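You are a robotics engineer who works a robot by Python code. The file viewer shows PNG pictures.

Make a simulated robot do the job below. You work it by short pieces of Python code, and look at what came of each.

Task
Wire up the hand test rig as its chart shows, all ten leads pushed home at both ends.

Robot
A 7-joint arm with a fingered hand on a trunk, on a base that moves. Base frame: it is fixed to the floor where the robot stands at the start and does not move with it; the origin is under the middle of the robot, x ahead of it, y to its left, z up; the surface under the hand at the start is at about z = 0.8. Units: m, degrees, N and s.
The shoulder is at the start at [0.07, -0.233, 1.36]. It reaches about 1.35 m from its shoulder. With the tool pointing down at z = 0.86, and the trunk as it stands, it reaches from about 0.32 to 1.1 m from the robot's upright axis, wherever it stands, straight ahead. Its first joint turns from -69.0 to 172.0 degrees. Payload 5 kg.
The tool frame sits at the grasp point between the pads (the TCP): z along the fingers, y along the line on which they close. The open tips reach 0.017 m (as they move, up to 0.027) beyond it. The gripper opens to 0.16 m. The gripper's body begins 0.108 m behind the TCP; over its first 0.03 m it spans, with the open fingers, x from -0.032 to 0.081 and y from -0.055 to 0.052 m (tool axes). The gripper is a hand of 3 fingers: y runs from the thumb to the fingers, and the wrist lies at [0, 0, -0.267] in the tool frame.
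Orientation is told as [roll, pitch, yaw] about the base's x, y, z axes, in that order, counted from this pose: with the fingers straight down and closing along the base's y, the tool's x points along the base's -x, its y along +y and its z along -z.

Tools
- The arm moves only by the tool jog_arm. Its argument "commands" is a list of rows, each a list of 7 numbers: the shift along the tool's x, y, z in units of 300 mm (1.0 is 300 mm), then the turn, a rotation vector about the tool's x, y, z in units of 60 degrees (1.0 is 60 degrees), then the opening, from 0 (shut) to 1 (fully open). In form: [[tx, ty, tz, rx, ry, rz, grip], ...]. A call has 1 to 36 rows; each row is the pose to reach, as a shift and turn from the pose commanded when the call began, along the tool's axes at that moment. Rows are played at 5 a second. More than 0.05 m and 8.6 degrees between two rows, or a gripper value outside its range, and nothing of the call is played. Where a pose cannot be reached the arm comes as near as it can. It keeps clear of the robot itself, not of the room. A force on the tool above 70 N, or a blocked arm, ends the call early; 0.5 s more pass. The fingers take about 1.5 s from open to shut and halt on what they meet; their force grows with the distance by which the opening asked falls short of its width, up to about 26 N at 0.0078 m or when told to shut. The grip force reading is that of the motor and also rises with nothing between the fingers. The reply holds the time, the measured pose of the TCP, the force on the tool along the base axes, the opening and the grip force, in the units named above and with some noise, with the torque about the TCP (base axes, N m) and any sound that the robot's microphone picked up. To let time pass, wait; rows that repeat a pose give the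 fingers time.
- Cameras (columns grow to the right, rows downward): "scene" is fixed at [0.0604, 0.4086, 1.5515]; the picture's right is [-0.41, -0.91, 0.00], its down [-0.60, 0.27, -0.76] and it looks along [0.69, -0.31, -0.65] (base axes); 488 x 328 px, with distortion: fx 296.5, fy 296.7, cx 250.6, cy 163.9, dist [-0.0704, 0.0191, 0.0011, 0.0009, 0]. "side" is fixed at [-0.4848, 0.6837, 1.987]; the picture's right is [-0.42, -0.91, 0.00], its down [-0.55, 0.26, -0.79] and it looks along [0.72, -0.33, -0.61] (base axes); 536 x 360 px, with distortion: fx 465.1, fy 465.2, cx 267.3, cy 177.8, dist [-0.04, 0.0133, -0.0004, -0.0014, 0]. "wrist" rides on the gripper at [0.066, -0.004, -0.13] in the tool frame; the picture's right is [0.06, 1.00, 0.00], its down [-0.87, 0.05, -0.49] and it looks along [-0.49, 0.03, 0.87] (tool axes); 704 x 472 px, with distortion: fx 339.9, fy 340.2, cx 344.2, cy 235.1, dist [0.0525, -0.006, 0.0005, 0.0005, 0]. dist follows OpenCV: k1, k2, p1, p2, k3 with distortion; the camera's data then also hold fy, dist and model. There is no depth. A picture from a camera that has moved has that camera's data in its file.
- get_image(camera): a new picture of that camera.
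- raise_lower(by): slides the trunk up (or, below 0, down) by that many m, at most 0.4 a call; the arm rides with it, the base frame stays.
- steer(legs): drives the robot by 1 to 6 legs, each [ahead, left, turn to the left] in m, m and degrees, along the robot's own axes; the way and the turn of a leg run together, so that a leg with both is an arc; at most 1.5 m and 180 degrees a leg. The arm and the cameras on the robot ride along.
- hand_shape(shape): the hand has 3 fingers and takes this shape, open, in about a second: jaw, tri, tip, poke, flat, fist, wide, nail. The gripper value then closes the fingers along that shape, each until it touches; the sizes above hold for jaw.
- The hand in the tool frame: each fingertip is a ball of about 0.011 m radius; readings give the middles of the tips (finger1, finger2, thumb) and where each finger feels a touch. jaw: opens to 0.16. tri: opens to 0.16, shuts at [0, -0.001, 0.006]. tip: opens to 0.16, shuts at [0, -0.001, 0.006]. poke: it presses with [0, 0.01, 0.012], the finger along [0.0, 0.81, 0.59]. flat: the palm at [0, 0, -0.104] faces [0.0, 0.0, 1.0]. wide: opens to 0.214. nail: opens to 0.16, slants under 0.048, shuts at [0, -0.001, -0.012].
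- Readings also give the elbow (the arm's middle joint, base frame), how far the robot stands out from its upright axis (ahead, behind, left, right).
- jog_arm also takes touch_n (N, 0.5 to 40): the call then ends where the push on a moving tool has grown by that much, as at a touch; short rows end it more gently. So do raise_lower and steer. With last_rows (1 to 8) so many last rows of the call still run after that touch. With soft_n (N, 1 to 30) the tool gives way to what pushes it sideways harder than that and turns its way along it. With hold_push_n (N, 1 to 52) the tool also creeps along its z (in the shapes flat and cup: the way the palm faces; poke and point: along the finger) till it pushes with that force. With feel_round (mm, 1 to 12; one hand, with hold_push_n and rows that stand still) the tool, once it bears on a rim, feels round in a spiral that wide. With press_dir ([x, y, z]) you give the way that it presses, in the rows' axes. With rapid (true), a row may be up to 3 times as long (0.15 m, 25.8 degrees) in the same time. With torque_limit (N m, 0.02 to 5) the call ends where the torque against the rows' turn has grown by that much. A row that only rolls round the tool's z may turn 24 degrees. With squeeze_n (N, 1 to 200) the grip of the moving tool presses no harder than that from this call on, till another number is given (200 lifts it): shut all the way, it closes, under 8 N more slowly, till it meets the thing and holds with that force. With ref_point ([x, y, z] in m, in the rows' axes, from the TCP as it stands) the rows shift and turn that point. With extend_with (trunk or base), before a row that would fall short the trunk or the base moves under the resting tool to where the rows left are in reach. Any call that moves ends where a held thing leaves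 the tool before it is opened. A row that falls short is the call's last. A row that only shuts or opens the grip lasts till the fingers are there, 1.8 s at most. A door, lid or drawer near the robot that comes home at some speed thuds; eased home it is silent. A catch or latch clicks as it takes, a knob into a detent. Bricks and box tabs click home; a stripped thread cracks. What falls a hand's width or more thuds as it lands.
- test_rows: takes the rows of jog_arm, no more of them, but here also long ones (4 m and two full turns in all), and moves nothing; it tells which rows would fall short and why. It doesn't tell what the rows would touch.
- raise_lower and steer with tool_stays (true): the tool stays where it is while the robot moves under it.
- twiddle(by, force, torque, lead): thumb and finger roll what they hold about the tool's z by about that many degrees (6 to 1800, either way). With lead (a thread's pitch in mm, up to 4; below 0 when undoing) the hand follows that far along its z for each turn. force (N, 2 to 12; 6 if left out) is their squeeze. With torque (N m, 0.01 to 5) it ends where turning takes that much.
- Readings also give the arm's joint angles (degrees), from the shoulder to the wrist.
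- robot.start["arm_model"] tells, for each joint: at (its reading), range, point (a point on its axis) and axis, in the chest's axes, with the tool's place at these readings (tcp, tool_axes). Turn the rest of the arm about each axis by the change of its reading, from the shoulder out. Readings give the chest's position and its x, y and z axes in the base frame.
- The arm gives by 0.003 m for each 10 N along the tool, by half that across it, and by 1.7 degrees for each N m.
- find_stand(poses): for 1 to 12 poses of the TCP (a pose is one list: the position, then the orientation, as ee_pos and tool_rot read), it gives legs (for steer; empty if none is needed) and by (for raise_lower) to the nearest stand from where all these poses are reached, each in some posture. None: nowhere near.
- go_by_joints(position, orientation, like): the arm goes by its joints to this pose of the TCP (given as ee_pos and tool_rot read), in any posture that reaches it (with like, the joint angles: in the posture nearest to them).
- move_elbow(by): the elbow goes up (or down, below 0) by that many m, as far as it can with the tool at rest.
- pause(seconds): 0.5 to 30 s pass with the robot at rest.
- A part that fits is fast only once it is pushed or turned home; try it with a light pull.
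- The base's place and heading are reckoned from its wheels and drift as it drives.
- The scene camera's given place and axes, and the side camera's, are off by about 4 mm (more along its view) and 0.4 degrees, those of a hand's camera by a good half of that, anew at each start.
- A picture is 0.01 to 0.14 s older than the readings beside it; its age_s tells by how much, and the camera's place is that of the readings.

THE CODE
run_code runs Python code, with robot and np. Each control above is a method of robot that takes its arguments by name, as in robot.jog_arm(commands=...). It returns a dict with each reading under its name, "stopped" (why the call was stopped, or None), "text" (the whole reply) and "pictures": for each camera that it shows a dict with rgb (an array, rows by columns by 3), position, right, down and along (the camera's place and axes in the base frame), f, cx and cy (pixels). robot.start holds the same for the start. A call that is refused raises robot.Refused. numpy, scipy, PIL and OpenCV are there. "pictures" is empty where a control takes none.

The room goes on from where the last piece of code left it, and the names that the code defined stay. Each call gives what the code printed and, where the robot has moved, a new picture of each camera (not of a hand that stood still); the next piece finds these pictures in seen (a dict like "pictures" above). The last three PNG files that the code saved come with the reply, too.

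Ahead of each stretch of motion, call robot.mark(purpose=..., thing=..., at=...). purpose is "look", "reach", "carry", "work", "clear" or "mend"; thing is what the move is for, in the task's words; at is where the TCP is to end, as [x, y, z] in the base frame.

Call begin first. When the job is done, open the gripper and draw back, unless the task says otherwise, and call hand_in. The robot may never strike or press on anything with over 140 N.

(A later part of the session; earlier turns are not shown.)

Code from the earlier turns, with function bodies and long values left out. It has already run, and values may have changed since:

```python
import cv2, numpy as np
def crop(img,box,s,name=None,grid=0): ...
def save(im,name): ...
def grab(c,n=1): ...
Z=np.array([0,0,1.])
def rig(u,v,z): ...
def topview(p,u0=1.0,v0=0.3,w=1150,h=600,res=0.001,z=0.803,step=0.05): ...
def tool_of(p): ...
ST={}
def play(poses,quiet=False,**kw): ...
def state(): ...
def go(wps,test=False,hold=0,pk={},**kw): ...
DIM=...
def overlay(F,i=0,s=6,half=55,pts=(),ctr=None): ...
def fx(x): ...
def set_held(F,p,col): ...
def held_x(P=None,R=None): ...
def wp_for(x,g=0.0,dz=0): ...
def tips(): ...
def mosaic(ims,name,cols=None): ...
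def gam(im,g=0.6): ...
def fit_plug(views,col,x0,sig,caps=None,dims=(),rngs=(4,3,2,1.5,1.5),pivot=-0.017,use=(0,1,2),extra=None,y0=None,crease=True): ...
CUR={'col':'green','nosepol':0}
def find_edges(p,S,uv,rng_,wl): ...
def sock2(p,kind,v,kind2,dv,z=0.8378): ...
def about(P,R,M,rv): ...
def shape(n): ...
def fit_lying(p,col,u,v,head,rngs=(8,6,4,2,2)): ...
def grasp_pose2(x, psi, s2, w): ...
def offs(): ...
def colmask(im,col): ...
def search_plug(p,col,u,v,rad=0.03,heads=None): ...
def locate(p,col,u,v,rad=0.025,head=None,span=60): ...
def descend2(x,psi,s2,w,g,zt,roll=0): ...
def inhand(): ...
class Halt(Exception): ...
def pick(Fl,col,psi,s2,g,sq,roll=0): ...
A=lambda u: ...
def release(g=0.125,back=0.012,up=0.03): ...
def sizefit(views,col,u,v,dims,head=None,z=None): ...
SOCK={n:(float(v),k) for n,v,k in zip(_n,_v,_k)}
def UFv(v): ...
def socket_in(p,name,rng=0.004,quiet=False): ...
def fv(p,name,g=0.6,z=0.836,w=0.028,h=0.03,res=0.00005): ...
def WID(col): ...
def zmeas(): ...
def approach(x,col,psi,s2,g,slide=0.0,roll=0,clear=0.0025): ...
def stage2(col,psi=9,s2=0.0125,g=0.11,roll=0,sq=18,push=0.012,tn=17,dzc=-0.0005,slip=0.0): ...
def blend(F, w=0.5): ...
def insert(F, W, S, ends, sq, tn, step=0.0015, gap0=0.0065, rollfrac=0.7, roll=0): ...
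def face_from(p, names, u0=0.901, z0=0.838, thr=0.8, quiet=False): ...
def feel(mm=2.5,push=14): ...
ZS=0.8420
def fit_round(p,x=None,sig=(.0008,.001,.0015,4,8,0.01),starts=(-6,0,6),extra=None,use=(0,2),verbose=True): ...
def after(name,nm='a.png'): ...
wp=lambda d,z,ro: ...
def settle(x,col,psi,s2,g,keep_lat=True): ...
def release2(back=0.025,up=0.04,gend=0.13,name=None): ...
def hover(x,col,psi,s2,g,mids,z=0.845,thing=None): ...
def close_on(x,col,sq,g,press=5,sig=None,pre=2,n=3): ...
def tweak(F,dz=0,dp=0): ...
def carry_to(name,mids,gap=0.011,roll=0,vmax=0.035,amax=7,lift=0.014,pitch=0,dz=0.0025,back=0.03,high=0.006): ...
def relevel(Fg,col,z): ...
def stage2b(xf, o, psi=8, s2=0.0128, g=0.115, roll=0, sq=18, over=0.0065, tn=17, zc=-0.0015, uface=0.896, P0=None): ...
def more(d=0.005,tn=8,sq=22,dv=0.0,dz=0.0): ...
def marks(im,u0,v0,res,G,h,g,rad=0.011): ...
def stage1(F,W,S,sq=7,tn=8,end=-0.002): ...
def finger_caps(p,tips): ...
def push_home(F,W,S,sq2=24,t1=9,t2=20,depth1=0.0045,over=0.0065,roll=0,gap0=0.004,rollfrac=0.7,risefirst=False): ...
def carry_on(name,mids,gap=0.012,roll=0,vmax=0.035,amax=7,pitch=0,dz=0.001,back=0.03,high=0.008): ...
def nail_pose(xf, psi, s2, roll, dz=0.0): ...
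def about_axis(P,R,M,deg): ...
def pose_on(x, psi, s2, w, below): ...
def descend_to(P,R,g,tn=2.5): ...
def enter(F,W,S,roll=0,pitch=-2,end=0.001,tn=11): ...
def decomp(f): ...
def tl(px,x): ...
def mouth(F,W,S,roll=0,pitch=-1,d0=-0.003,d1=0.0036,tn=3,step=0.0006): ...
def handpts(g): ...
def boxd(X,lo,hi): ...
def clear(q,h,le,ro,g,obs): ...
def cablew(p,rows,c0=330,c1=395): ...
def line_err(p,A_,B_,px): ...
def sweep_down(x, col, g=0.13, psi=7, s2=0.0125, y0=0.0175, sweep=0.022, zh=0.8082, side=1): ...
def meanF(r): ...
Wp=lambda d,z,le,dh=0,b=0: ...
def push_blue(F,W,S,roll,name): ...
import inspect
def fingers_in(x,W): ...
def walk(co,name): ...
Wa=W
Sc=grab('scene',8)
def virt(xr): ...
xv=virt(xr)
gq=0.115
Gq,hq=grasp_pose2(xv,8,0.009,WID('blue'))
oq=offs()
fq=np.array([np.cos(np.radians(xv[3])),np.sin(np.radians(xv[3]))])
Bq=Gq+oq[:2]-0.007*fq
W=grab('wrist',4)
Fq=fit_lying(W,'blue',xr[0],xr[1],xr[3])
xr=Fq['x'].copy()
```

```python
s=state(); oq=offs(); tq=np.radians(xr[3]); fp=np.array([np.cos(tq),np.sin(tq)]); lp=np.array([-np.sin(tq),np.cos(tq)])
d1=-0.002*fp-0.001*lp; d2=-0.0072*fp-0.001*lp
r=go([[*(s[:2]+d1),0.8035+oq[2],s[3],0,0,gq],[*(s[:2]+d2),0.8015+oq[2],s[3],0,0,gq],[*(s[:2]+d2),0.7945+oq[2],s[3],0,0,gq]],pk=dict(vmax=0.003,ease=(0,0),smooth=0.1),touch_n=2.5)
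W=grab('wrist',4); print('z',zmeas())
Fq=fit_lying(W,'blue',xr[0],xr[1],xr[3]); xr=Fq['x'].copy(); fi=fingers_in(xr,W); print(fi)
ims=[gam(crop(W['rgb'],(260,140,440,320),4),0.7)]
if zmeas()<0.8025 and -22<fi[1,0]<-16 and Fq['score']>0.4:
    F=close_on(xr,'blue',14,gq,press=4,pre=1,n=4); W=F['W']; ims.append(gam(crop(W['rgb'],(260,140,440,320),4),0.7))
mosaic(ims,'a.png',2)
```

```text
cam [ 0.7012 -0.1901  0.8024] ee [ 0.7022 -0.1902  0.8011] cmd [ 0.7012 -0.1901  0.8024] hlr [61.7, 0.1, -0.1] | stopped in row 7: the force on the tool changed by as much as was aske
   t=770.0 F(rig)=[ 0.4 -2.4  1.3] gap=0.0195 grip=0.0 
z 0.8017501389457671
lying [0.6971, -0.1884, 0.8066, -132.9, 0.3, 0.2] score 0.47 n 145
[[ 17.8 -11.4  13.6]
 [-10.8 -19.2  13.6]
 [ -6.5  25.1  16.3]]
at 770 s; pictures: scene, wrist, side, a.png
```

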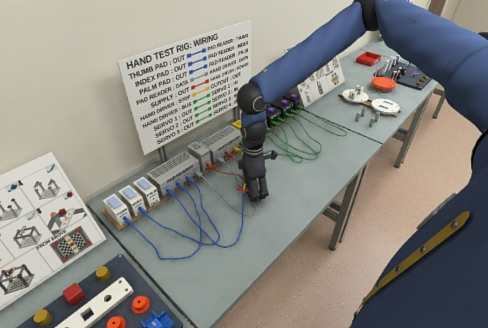

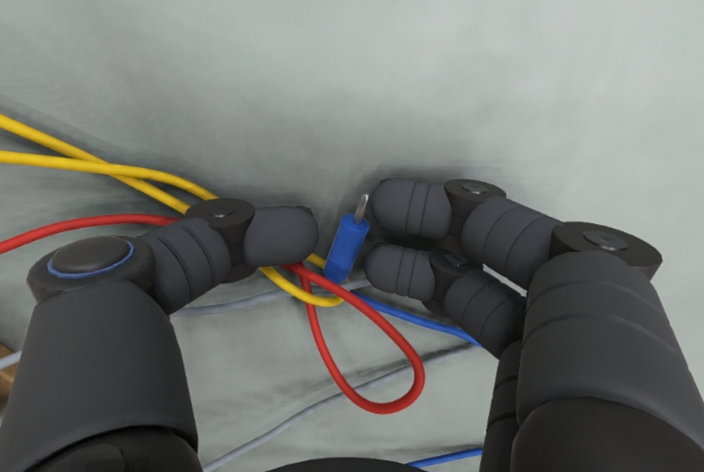

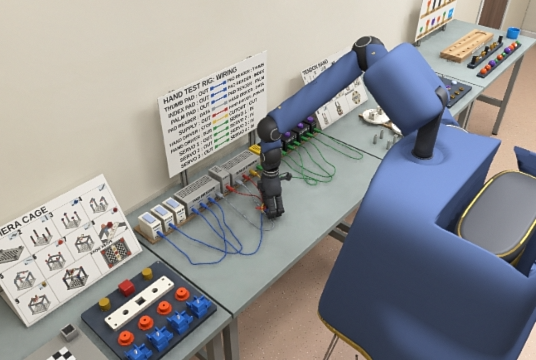

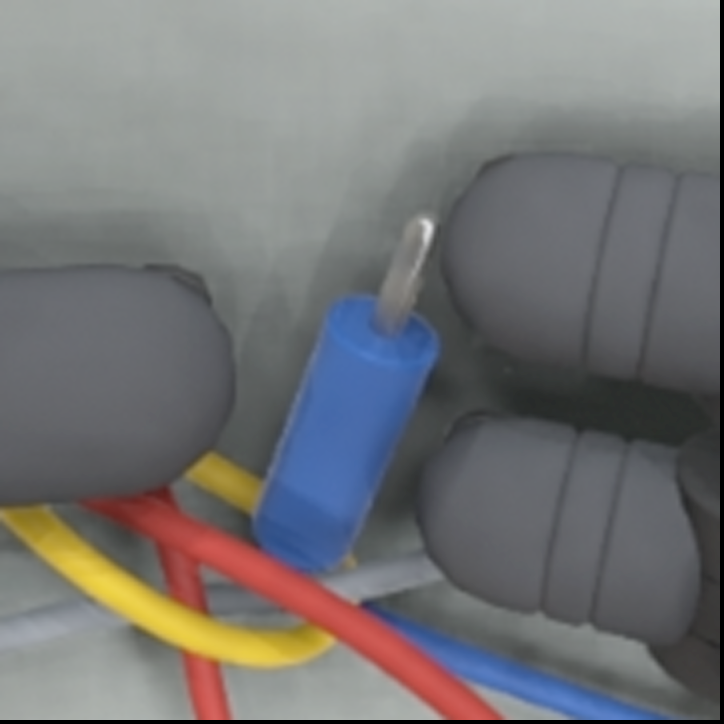

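```python
CUR['col']='blue'; best=None
for p0_,dz_,df_ in ((10,0.005,0.003),(20,0.009,0.005)):
    x0_=xr.copy(); x0_[4]=p0_; x0_[2]+=dz_; x0_[:2]+=df_*fp
    Fq=fit_plug([W],'blue',x0_,[.003,.003,.003,5,8,0.01],caps=[finger_caps(W,tips())],rngs=(6,4,3,2,2),use=(0,2),pivot=-0.028)
    print(fx(Fq['x']),Fq['score'],Fq['n'],fingers_in(Fq['x'],W).tolist())
    if best is None or Fq['score']>best['score']: best=Fq
xg=best['x'].copy()
F=close_on(xg,'blue',14,gq,press=2,sig=[.003,.003,.003,6,8,0.01],pre=1,n=4); W=F['W']
save(gam(crop(W['rgb'],(260,140,440,320),5),0.7),'a.png')
```

```text
[0.6952, -0.192, 0.813, -132.2, 8.3, 0.2] 0.7993307569055645 102 [[13.8, -12.6, 13.6], [-15.0, -20.0, 13.6], [-10.0, 24.2, 16.3]]
[0.6953, -0.1928, 0.8159, -129.7, 18.7, 0.2] 0.7583197766327645 90 [[12.6, -13.7, 13.6], [-16.5, -19.9, 13.6], [-9.6, 24.0, 16.3]]
cam [ 0.7013 -0.1905  0.8016] ee [ 0.7028 -0.189   0.8005] cmd [ 0.7013 -0.1905  0.8016] hlr [61.6, 0.1, -0.1] | 
   t=772.5 F(rig)=[ 1.3 -0.9  1.7] gap=0.0041 grip=14.0 > mean force: [0.81, -1.07, 1.4] > touch: [[0.0153, 0.0022, -0.0126], [-0.0138, 0.0038, -0.009], [-0.0009, -0.0069, -0.0115]]
grasped [0.6992, -0.193, 0.8085, -125.2, -1.0, 0.2] score 0.37 [[12.6, -8.0, 5.1], [-16.9, -13.5, 5.3], [-4.9, 15.3, 5.7]]
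at 773 s; pictures: scene, wrist, side, a.png
```

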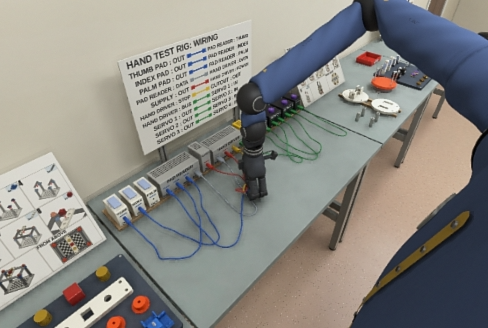

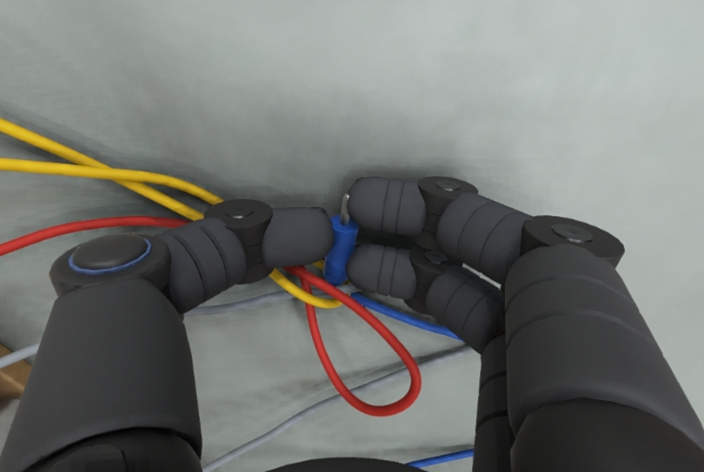

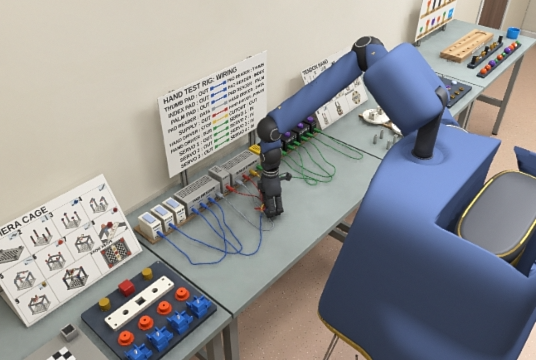

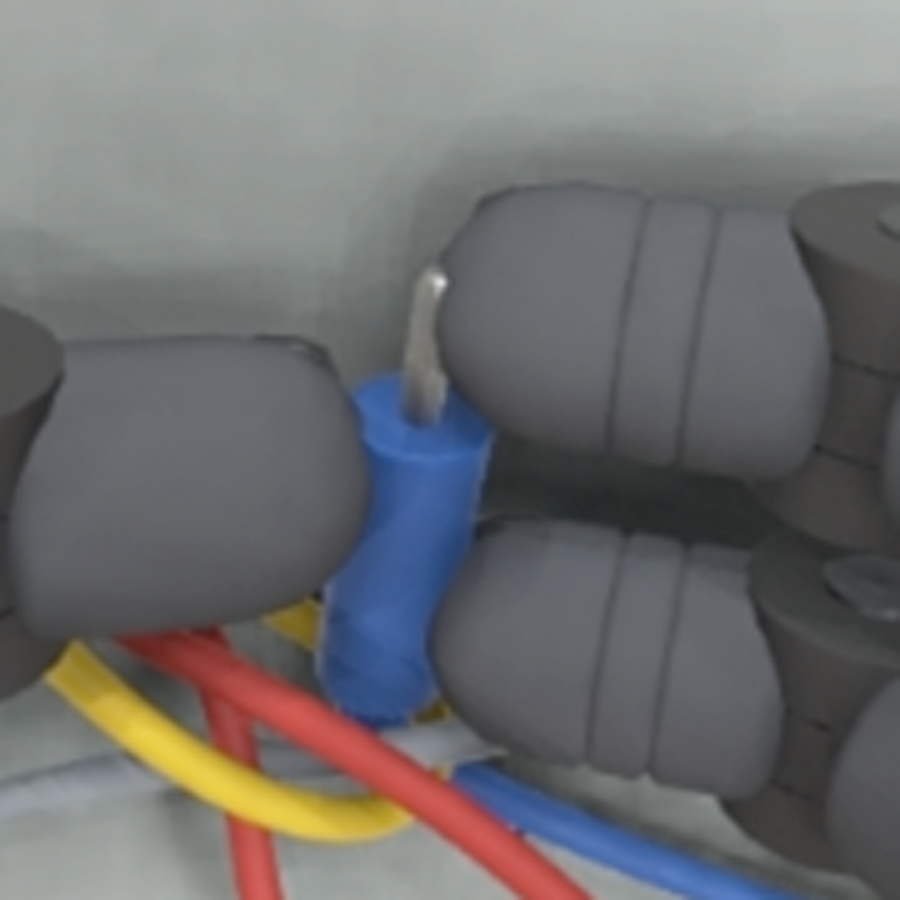

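```python
robot.mark(purpose='carry',thing='last blue plug, drawn clear of the yellow loop',at=[float(a) for a in rig(0.555,-0.20,0.816)])
s=state()
r=go([[s[0]-0.002,s[1]-0.003,0.810,s[3],0,0,0],[0.675,-0.216,0.816,50,0,0,0],[0.62,-0.222,0.82,15,0,0,0],[0.555,-0.20,0.816,-20,0,0,0]],pk=dict(vmax=0.006,amax=6,ease=(1,1)),touch_n=3)
W=grab('wrist',4); Sc=grab('scene',6)
save(topview(W,0.78,-0.05,1000,1000,0.0003,0.804,0.025),'a.png')
save(gam(crop(W['rgb'],(260,140,440,320),5),0.7),'b.png')
```

```text
cam [ 0.5554 -0.2002  0.8143] ee [ 0.556  -0.1996  0.8139] cmd [ 0.555 -0.2    0.816] hlr [-19.8, -0.1, -0.0] | 
   t=779.6 F(rig)=[-0.1  0.3 -0.3] gap=0.0032 grip=14.2 > touch: [[0.0141, 0.0025, -0.0131], [-0.0146, 0.0042, -0.0085], [0.0, -0.0059, -0.0105]]
at 780 s; pictures: scene, wrist, side, a.png, b.png
```

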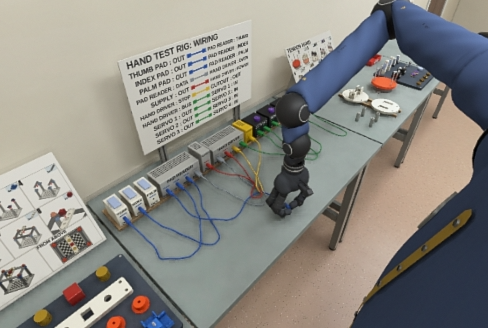

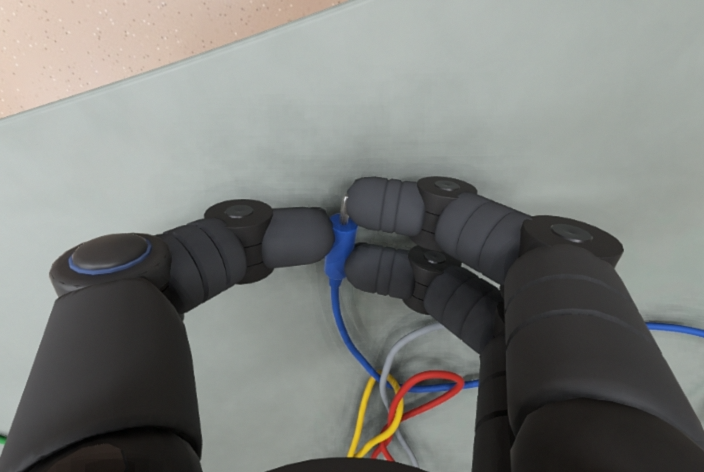

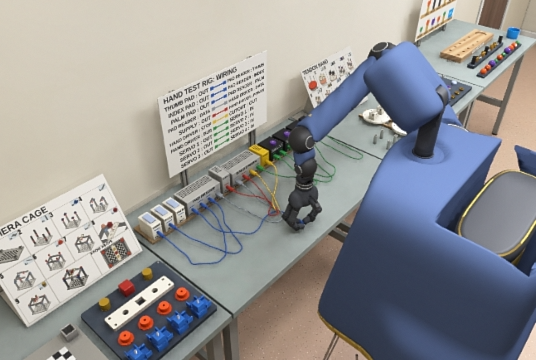

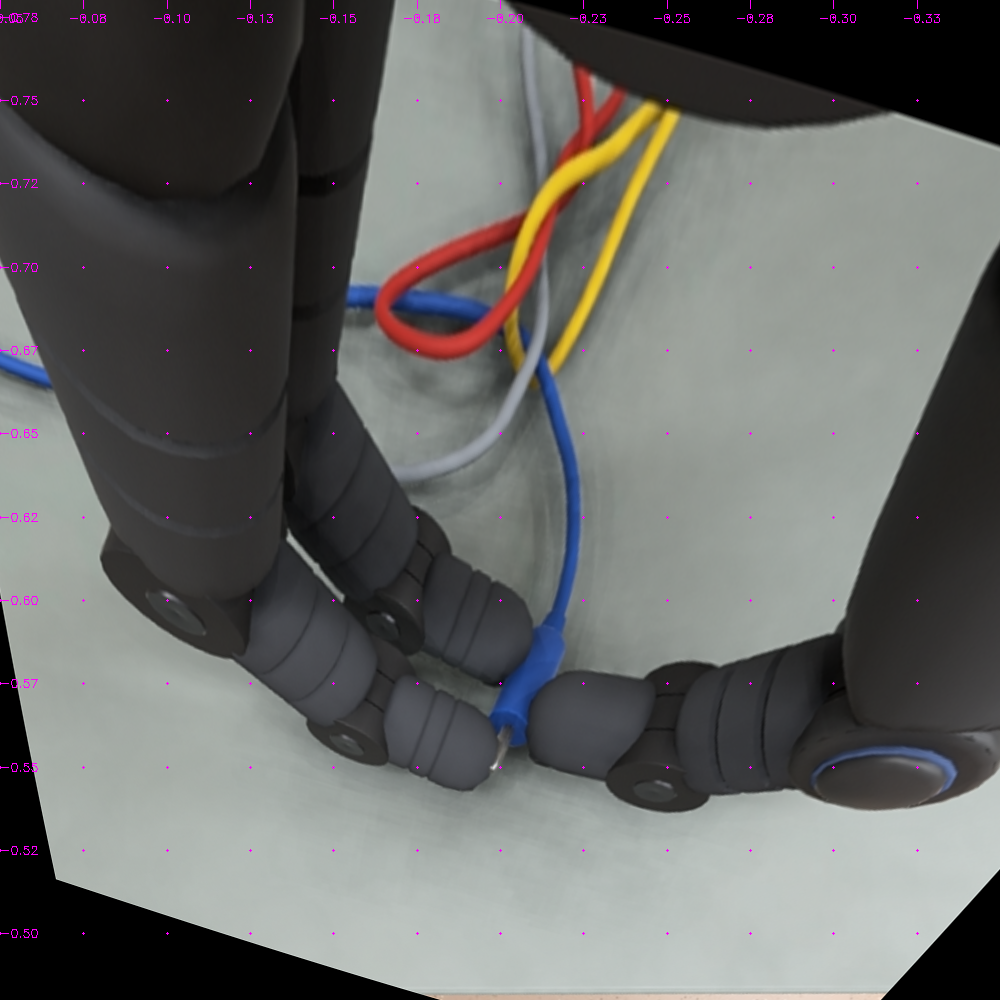

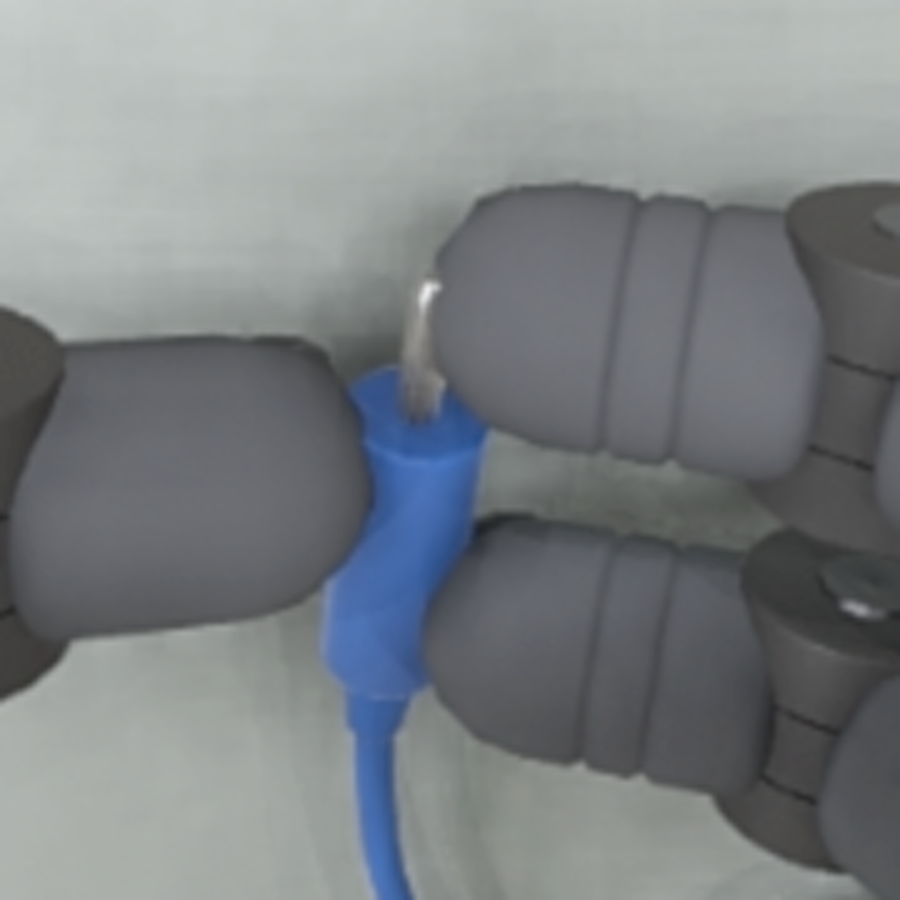

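```python
s=state(); oq=offs(); print(oq)
robot.mark(purpose='carry',thing='last blue plug, laid on the free bench for the plugging grip',at=[float(a) for a in rig(0.553,-0.199,0.80)])
r=go([[s[0]-0.002,s[1]+0.001,0.805+oq[2],s[3],0,0,0],[s[0]-0.002,s[1]+0.001,0.796+oq[2],s[3],0,0,0]],pk=dict(vmax=0.005,ease=(0,0),smooth=0.1),touch_n=2.0)
print('z',zmeas())
Pq=ST['P'].copy(); Rq=ST['R']
robot.mark(purpose='clear',thing='last blue plug',at=[float(a) for a in Pq+0.025*Z])
r=play([(Pq+0.0003*Z,Rq,0.06),(Pq+0.0008*Z,Rq,0.085),(Pq+0.0015*Z,Rq,0.11),(Pq+0.004*Z,Rq,0.13),(Pq+0.012*Z,Rq,0.13),(Pq+0.024*Z,Rq,0.13)])
W=grab('wrist',4)
Fl=locate(W,'blue',0.549,-0.197,0.015,155,35); x=Fl['x'].copy()
save(topview(W,0.66,-0.13,1000,1000,0.00015,0.805,0.01),'a.png')
```

```text
[-2.51053004e-05 -1.17804965e-04  1.82085532e-03]
cam [ 0.5534 -0.1989  0.8016] ee [ 0.5545 -0.1984  0.801 ] cmd [ 0.5534 -0.1989  0.8016] hlr [-19.8, -0.1, 0.1] | stopped in row 4: the force on the tool changed by as much as was aske
   t=781.1 F(rig)=[ 0.3 -0.8  0.6] gap=0.0036 grip=13.8 > touch: [[0.0151, 0.0011, -0.0135], [-0.0137, 0.0044, -0.0083], [-0.0002, -0.0059, -0.0103]]
z 0.8012985375163855
cam [ 0.5518 -0.1998  0.8253] ee [ 0.5543 -0.1989  0.8255] cmd [ 0.5534 -0.1989  0.8256] hlr [-19.7, -0.0, 0.1] | 
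   t=783.5 F(rig)=[0.2 0.8 0.7] gap=0.0202 grip=0.0 
search [  1.278   0.547  -0.203 160.   ]
lying [0.5486, -0.2025, 0.8066, 158.4, 0.6, 0.0] score 0.71 n 128
at 784 s; pictures: scene, wrist, side, a.png
```

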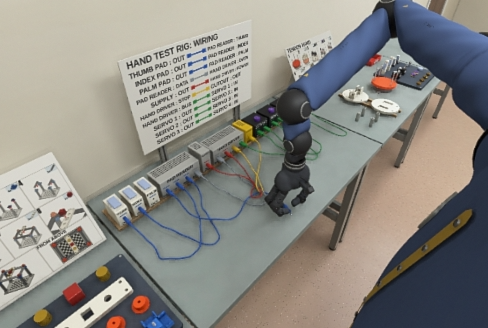

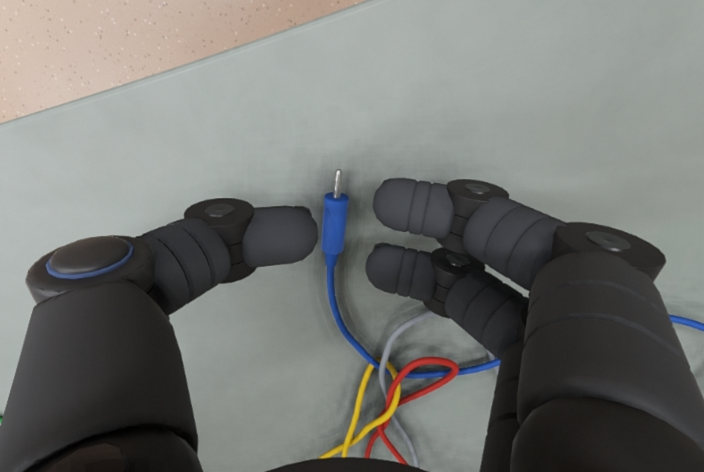

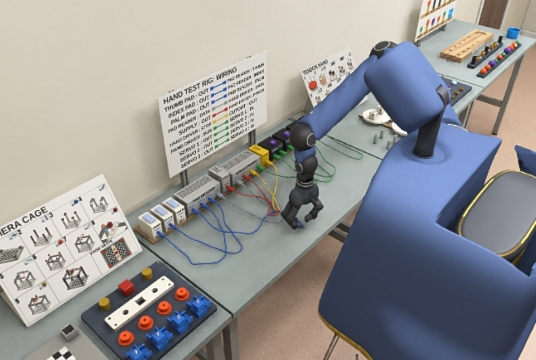

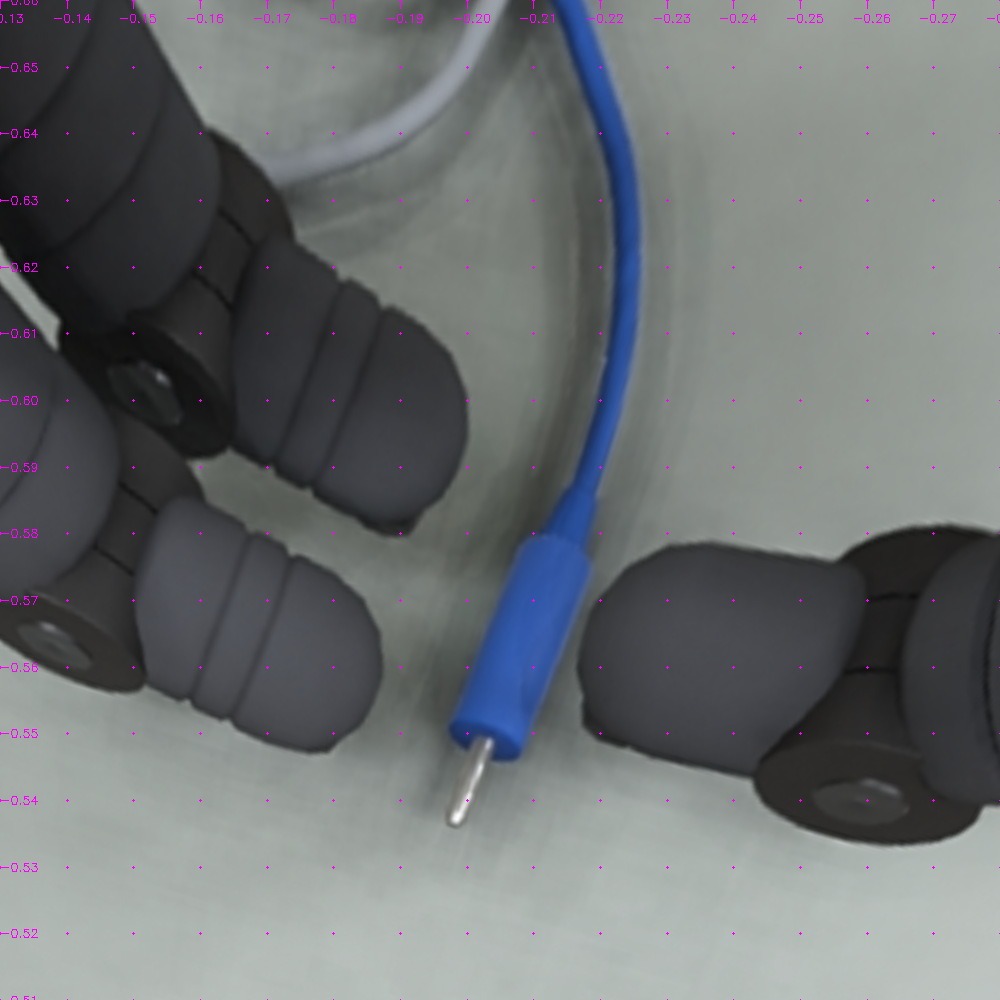

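```python
Gq,hq=grasp_pose2(x,7,0.0132,WID('blue')); s=state(); print(Gq,hq,s)
hq=hq%360
robot.mark(purpose='reach',thing='last blue plug, plugging grip',at=[float(a) for a in rig(Gq[0],Gq[1],0.80)])
r=go([[0.5*(s[0]+Gq[0]),0.5*(s[1]+Gq[1]),0.834,0.5*(s[3]+hq),0,0,0.13],[Gq[0],Gq[1],0.829,hq-3,0,0,0.13],[Gq[0],Gq[1],0.8165,hq,0,0,0.13]],pk=dict(vmax=0.012,amax=8,ease=(1,2)))
W=grab('wrist',4); Fl=fit_lying(W,'blue',x[0],x[1],x[3]); print(fingers_in(Fl['x'],W))
assert Fl['score']>0.5
x=Fl['x'].copy()
settle(x,'blue',7,0.0132,0.13,keep_lat=False)
W=grab('wrist',3); Fl=fit_lying(W,'blue',x[0],x[1],x[3]); x=Fl['x'].copy(); fi=fingers_in(x,W); print(fi,zmeas())
if -15.5<fi[1,0]<-12.5 and Fl['score']>0.5:
    F=close_on(x,'blue',24,0.13,pre=1,n=4); W=F['W']
save(gam(crop(W['rgb'],(250,120,430,310),5),0.7),'b.png')
```

```text
[ 0.57339933 -0.21145912] 165.44523927482786 [  0.55342179  -0.19891368   0.82559708 -19.79        -0.09
   0.06         0.13      ]
cam [ 0.5736 -0.2114  0.8158] ee [ 0.5743 -0.2094  0.8155] cmd [ 0.5734 -0.2115  0.8165] hlr [165.6, -0.1, 0.1] | 
   t=789.0 F(rig)=[-0.2 -0.7 -0.7] gap=0.0202 grip=0.0 
lying [0.55, -0.2022, 0.8062, 158.8, -0.9, 0.1] score 0.76 n 142
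[[-42.3  19.4  27.4]
 [-13.2  22.8  26.7]
 [-22.2 -21.4  28.4]]
cam [ 0.5751 -0.2112  0.7992] ee [ 0.5739 -0.2111  0.7995] cmd [ 0.5751 -0.2112  0.7992] hlr [165.8, -0.1, -0.0] | stopped in row 8: the force on the tool changed by as much as was aske
   t=791.1 F(rig)=[ 0.4  0.4 -0.2] gap=0.0207 grip=0.0 > touch: [[0.0162, 0.0178, -0.0011], -, -]
lying [0.5499, -0.2012, 0.8063, 158.7, -0.9, -0.0] score 0.77 n 150
[[-44.1  19.4  10.7]
 [-15.   23.1  10. ]
 [-23.8 -21.1  11.8]] 0.7993524788030262
cam [ 0.5751 -0.2104  0.798 ] ee [ 0.5755 -0.2099  0.7982] cmd [ 0.5751 -0.2104  0.798 ] hlr [165.9, -0.1, 0.0] | 
   t=793.3 F(rig)=[-0.9 -0.7  7.6] gap=0.0045 grip=12.5 > mean force: [0.52, -0.53, 4.12] > touch: [[0.0128, 0.0057, -0.0078], [-0.0145, 0.006, -0.0094], [-0.001, -0.0064, -0.0092]]
grasped [0.5503, -0.2006, 0.8059, 159.3, -2.9, -0.0] score 0.64 [[-42.8, 9.1, 2.2], [-13.4, 13.7, 3.0], [-25.2, -13.8, 6.1]]
at 793 s; pictures: scene, wrist, side, b.png
```

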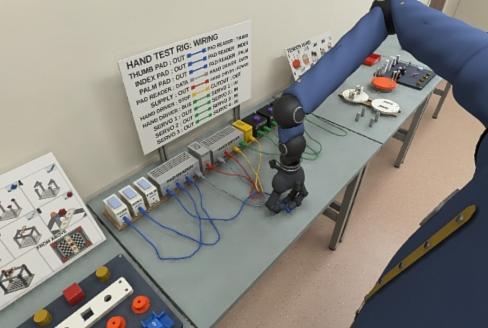

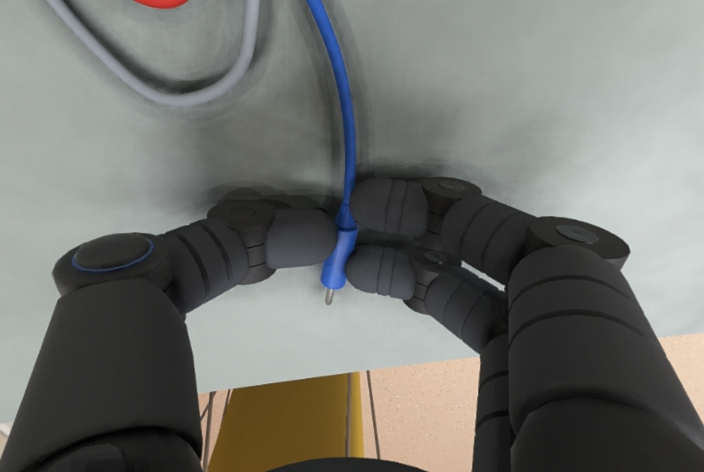

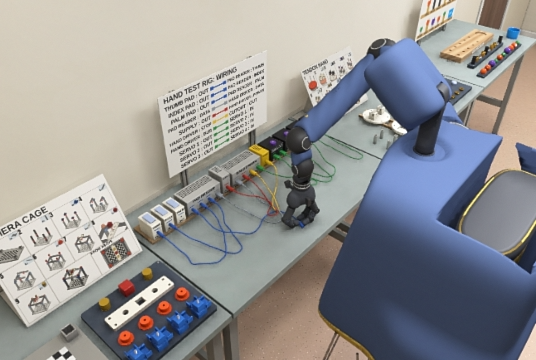

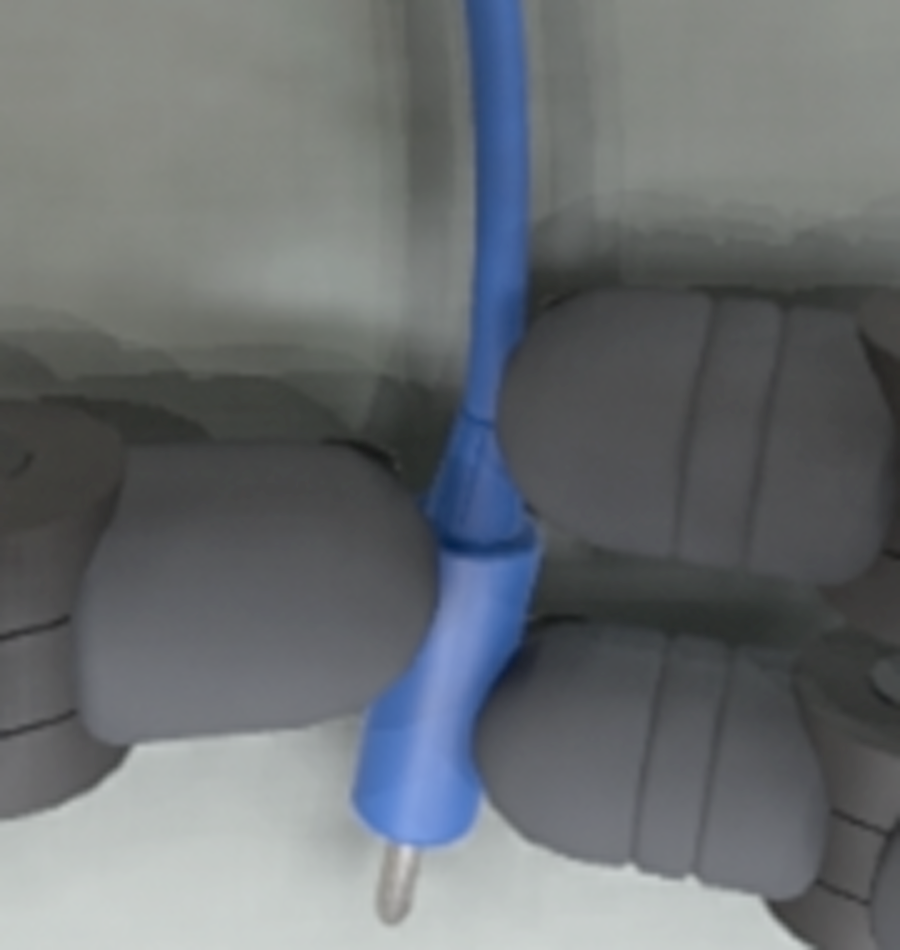

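```python
v_=SOCK['palmpad'][0]
robot.mark(purpose='carry',thing='blue lead plug to its socket (palm pad)',at=[float(a) for a in rig(0.848,v_,0.835)])
s=state(); s[6]=0; up=list(s); up[2]+=0.014
go([up],pk=dict(vmax=0.008,ease=(0,0)),quiet=True)
go([[0.58,-0.17,0.842,145,0,0,0],[0.625,-0.07,0.862,95,0,0,0]],pk=dict(vmax=0.018,amax=7,ease=(0,0)),quiet=True)
r=go([[0.70,0.02,0.872,50,0,0,0],[0.775,0.07,0.862,14,0,-1,0]],pk=dict(vmax=0.008,amax=7,ease=(0,1)),touch_n=3)
W=grab('wrist',4); Sc=grab('scene',8); Sd=grab('side',8)
F=fit_round(W,use=(0,1,2)); set_held(F,W,'blue'); print(inhand())
save(crop(Sc['rgb'],(150,120,350,260),6),'a.png'); save(crop(Sd['rgb'],(180,140,320,260),8),'b.png')
```

```text
cam [0.7742 0.0684 0.8614] ee [0.7758 0.0692 0.8607] cmd [0.775 0.07  0.862] hlr [13.7, -0.2, -1.0] | 
   t=805.4 F(rig)=[ 0.5 -0.2 -0.8] gap=0.0 grip=24.3 > touch: [[0.0096, 0.003, -0.0031], [-0.0112, 0.0033, -0.0047], [-0.003, -0.0062, -0.0041]]
    [0.7997, 0.0721, 0.868, 9.8, -2.0, -1.1] 0.83 79
    [0.7997, 0.0721, 0.868, 9.8, -2.0, -1.1] 0.83 79
    [0.7997, 0.0721, 0.868, 9.8, -2.0, -1.1] 0.83 79
fit [0.7997, 0.0721, 0.868, 9.8, -2.0, -1.1] score 0.83 n 79 W 11.0 tip [0.8133 0.0745 0.8675]
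[[-41.5, 10.8, 3.5], [-11.9, 12.7, 3.8], [-24.8, -13.1, 5.6]]
at 805 s; pictures: scene, wrist, side, a.png, b.png
```

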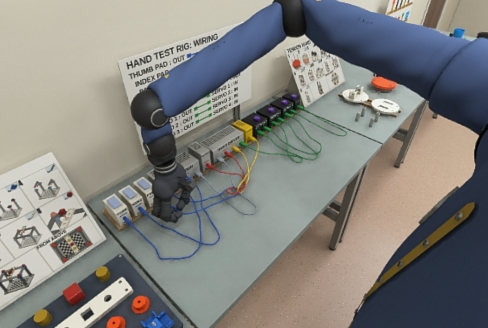

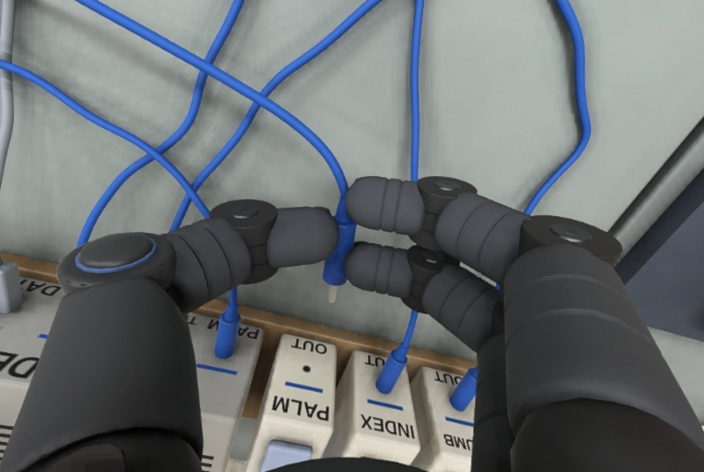

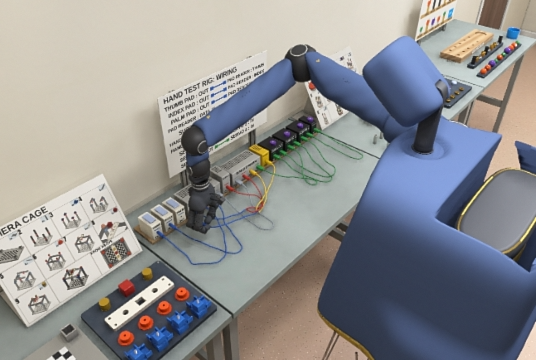

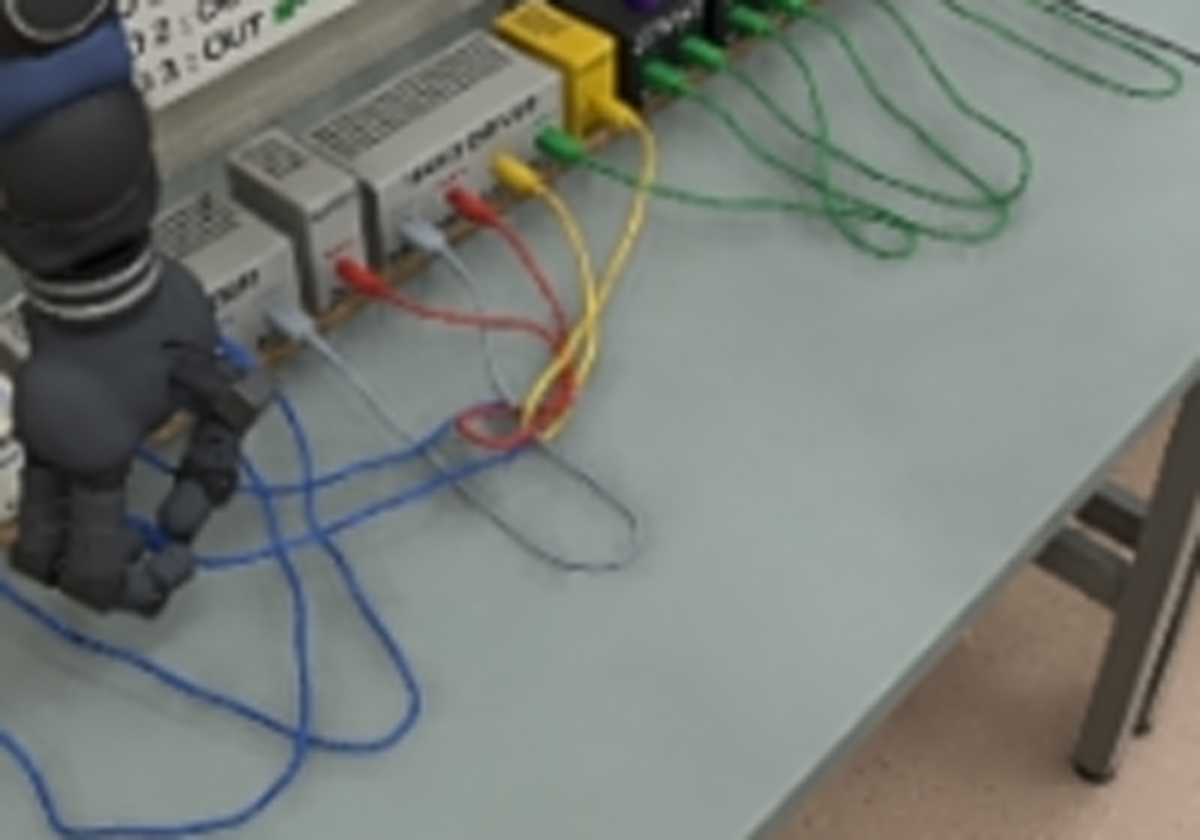

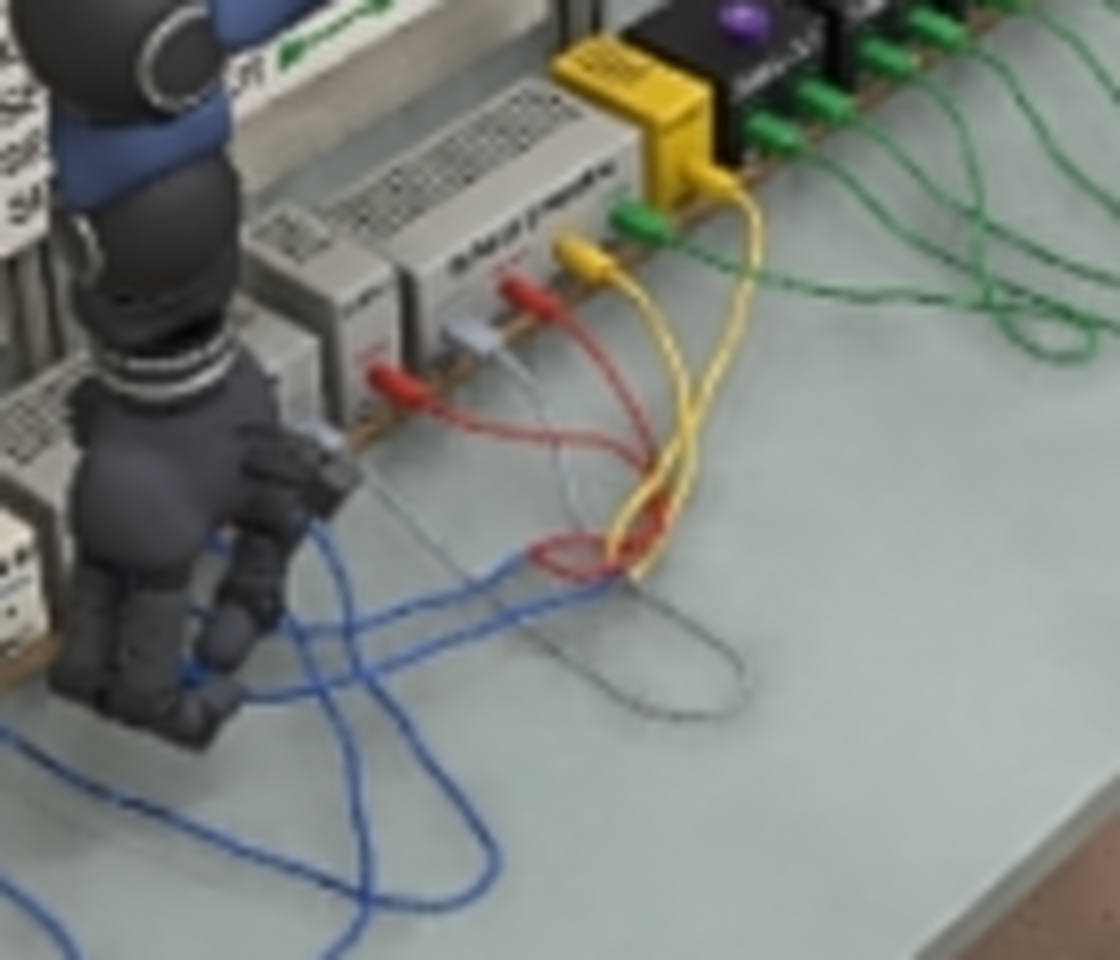

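```python
w_=wp_for([UFv(v_)-DIM['blue']['nL']-0.008,v_,ZS+0.001,0,-1.0,-2]); w0_=list(w_); w0_[0]-=0.03; w0_[2]+=0.008
print(np.round(w_,4))
r=go([w0_,w_],pk=dict(vmax=0.010,amax=5,ease=(0,2)),touch_n=4)
W=grab('wrist',5)
F=fit_round(W,use=(0,1,2)); S,c=socket_in(W,'palmpad'); print(S,c, fx(held_x(*tool_of(W))))
mosaic([gam(crop(W['rgb'],(285,195,395,335),6),0.6),fv(W,'palmpad',w=0.04,h=0.033,z=0.84)],'a.png',2)
```

```text
[ 0.8475  0.0816  0.836   4.01    0.77   -1.98    0.    ]
cam [0.848  0.0805 0.8339] ee [0.8494 0.0821 0.8328] cmd [0.8475 0.0816 0.836 ] hlr [4.2, 0.9, -2.0] | 
   t=809.1 F(rig)=[ 0.5 -1.  -0.3] gap=0.0 grip=24.1 > touch: [[0.0102, 0.0034, -0.0028], [-0.0125, 0.0036, -0.0054], [-0.0028, -0.0067, -0.0037]]
    [0.8736, 0.0799, 0.8412, 0.1, -0.3, -2.0] 0.77 78
    [0.8736, 0.0799, 0.8412, 0.1, -0.3, -2.0] 0.77 78
    [0.8736, 0.0799, 0.8412, 0.1, -0.3, -2.0] 0.77 78
fit [0.8736, 0.0799, 0.8412, 0.1, -0.3, -2.0] score 0.77 n 78 W 11.2 tip [0.8874 0.0799 0.8411]
socket palmpad [0.8948 0.0808 0.8424] in plane [0.895  0.0808 0.8422] match 0.94
[0.89479751 0.08079172 0.84240654] 0.9447734355926514 [0.8736, 0.08, 0.841, 0.2, -0.8, -2.0]
at 809 s; pictures: scene, wrist, side, a.png
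```

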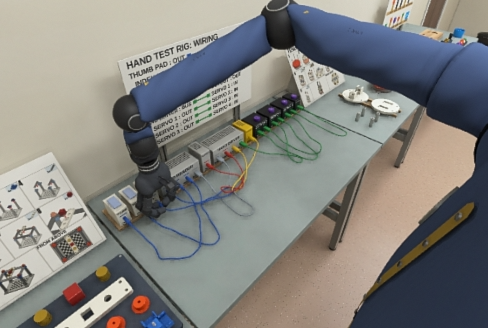

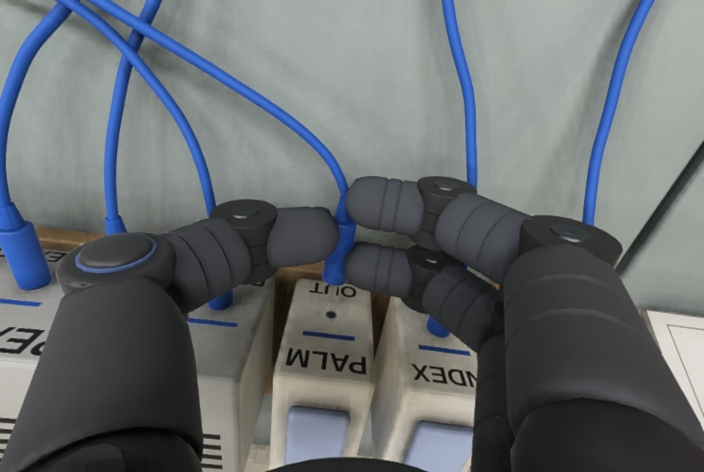

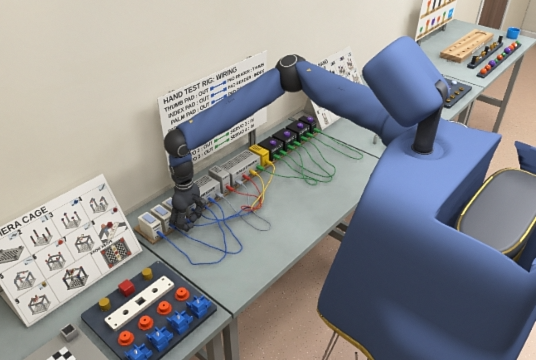

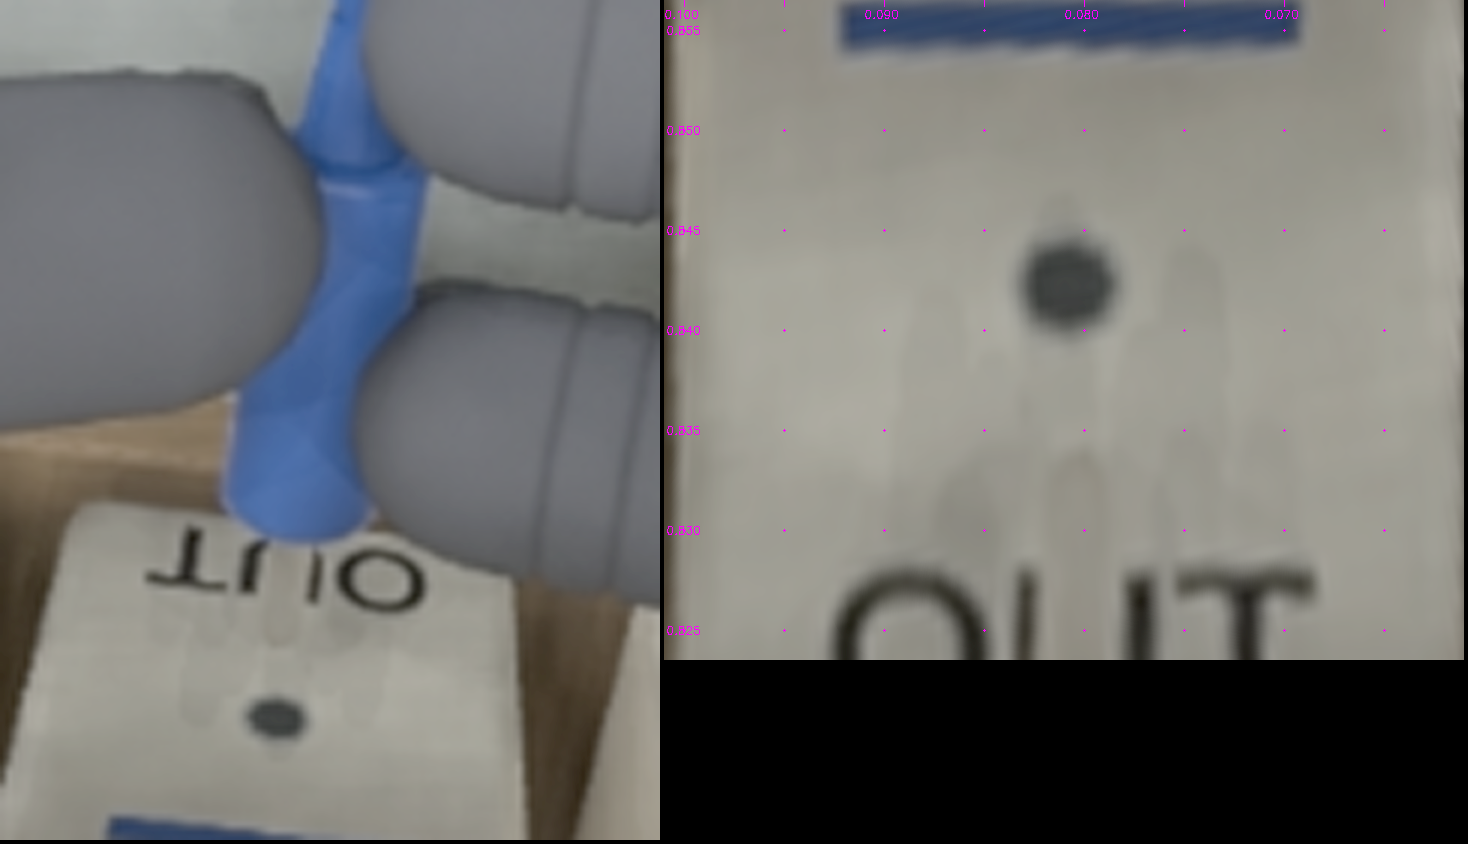

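```python
S=np.array([0.8949,0.0808,0.8423])
r=push_blue(F,W,S,-2,'palm pad')
Wx=after('palmpad')
```

```text
cam [0.8636 0.0813 0.8361] ee [0.8654 0.0827 0.8351] cmd [0.8656 0.0825 0.837 ] hlr [3.5, 0.9, -1.9] | 
   t=812.9 F(rig)=[-4.9 -2.2 -0.9] gap=0.0 grip=24.3 > mean force: [-3.25, -3.68, -1.63] > touch: [[0.0099, 0.0032, -0.0029], [-0.0107, 0.0037, -0.0039], [-0.0036, -0.0058, -0.0039]]
force [-4.5 -2.1 -1.6]
cam [0.8698 0.0806 0.8366] ee [0.8711 0.0809 0.8349] cmd [0.8756 0.0815 0.836 ] hlr [3.6, 0.9, -1.9] | 
   t=815.1 F(rig)=[-15.2  -1.3   0.5] gap=0.0 grip=23.9 > touch: [[0.0113, 0.0029, -0.0033], [-0.0117, 0.0048, -0.0044], [-0.0028, -0.0057, -0.0039]] > heard: snap
snap True
at 815 s; pictures: scene, wrist, side, a.png
```

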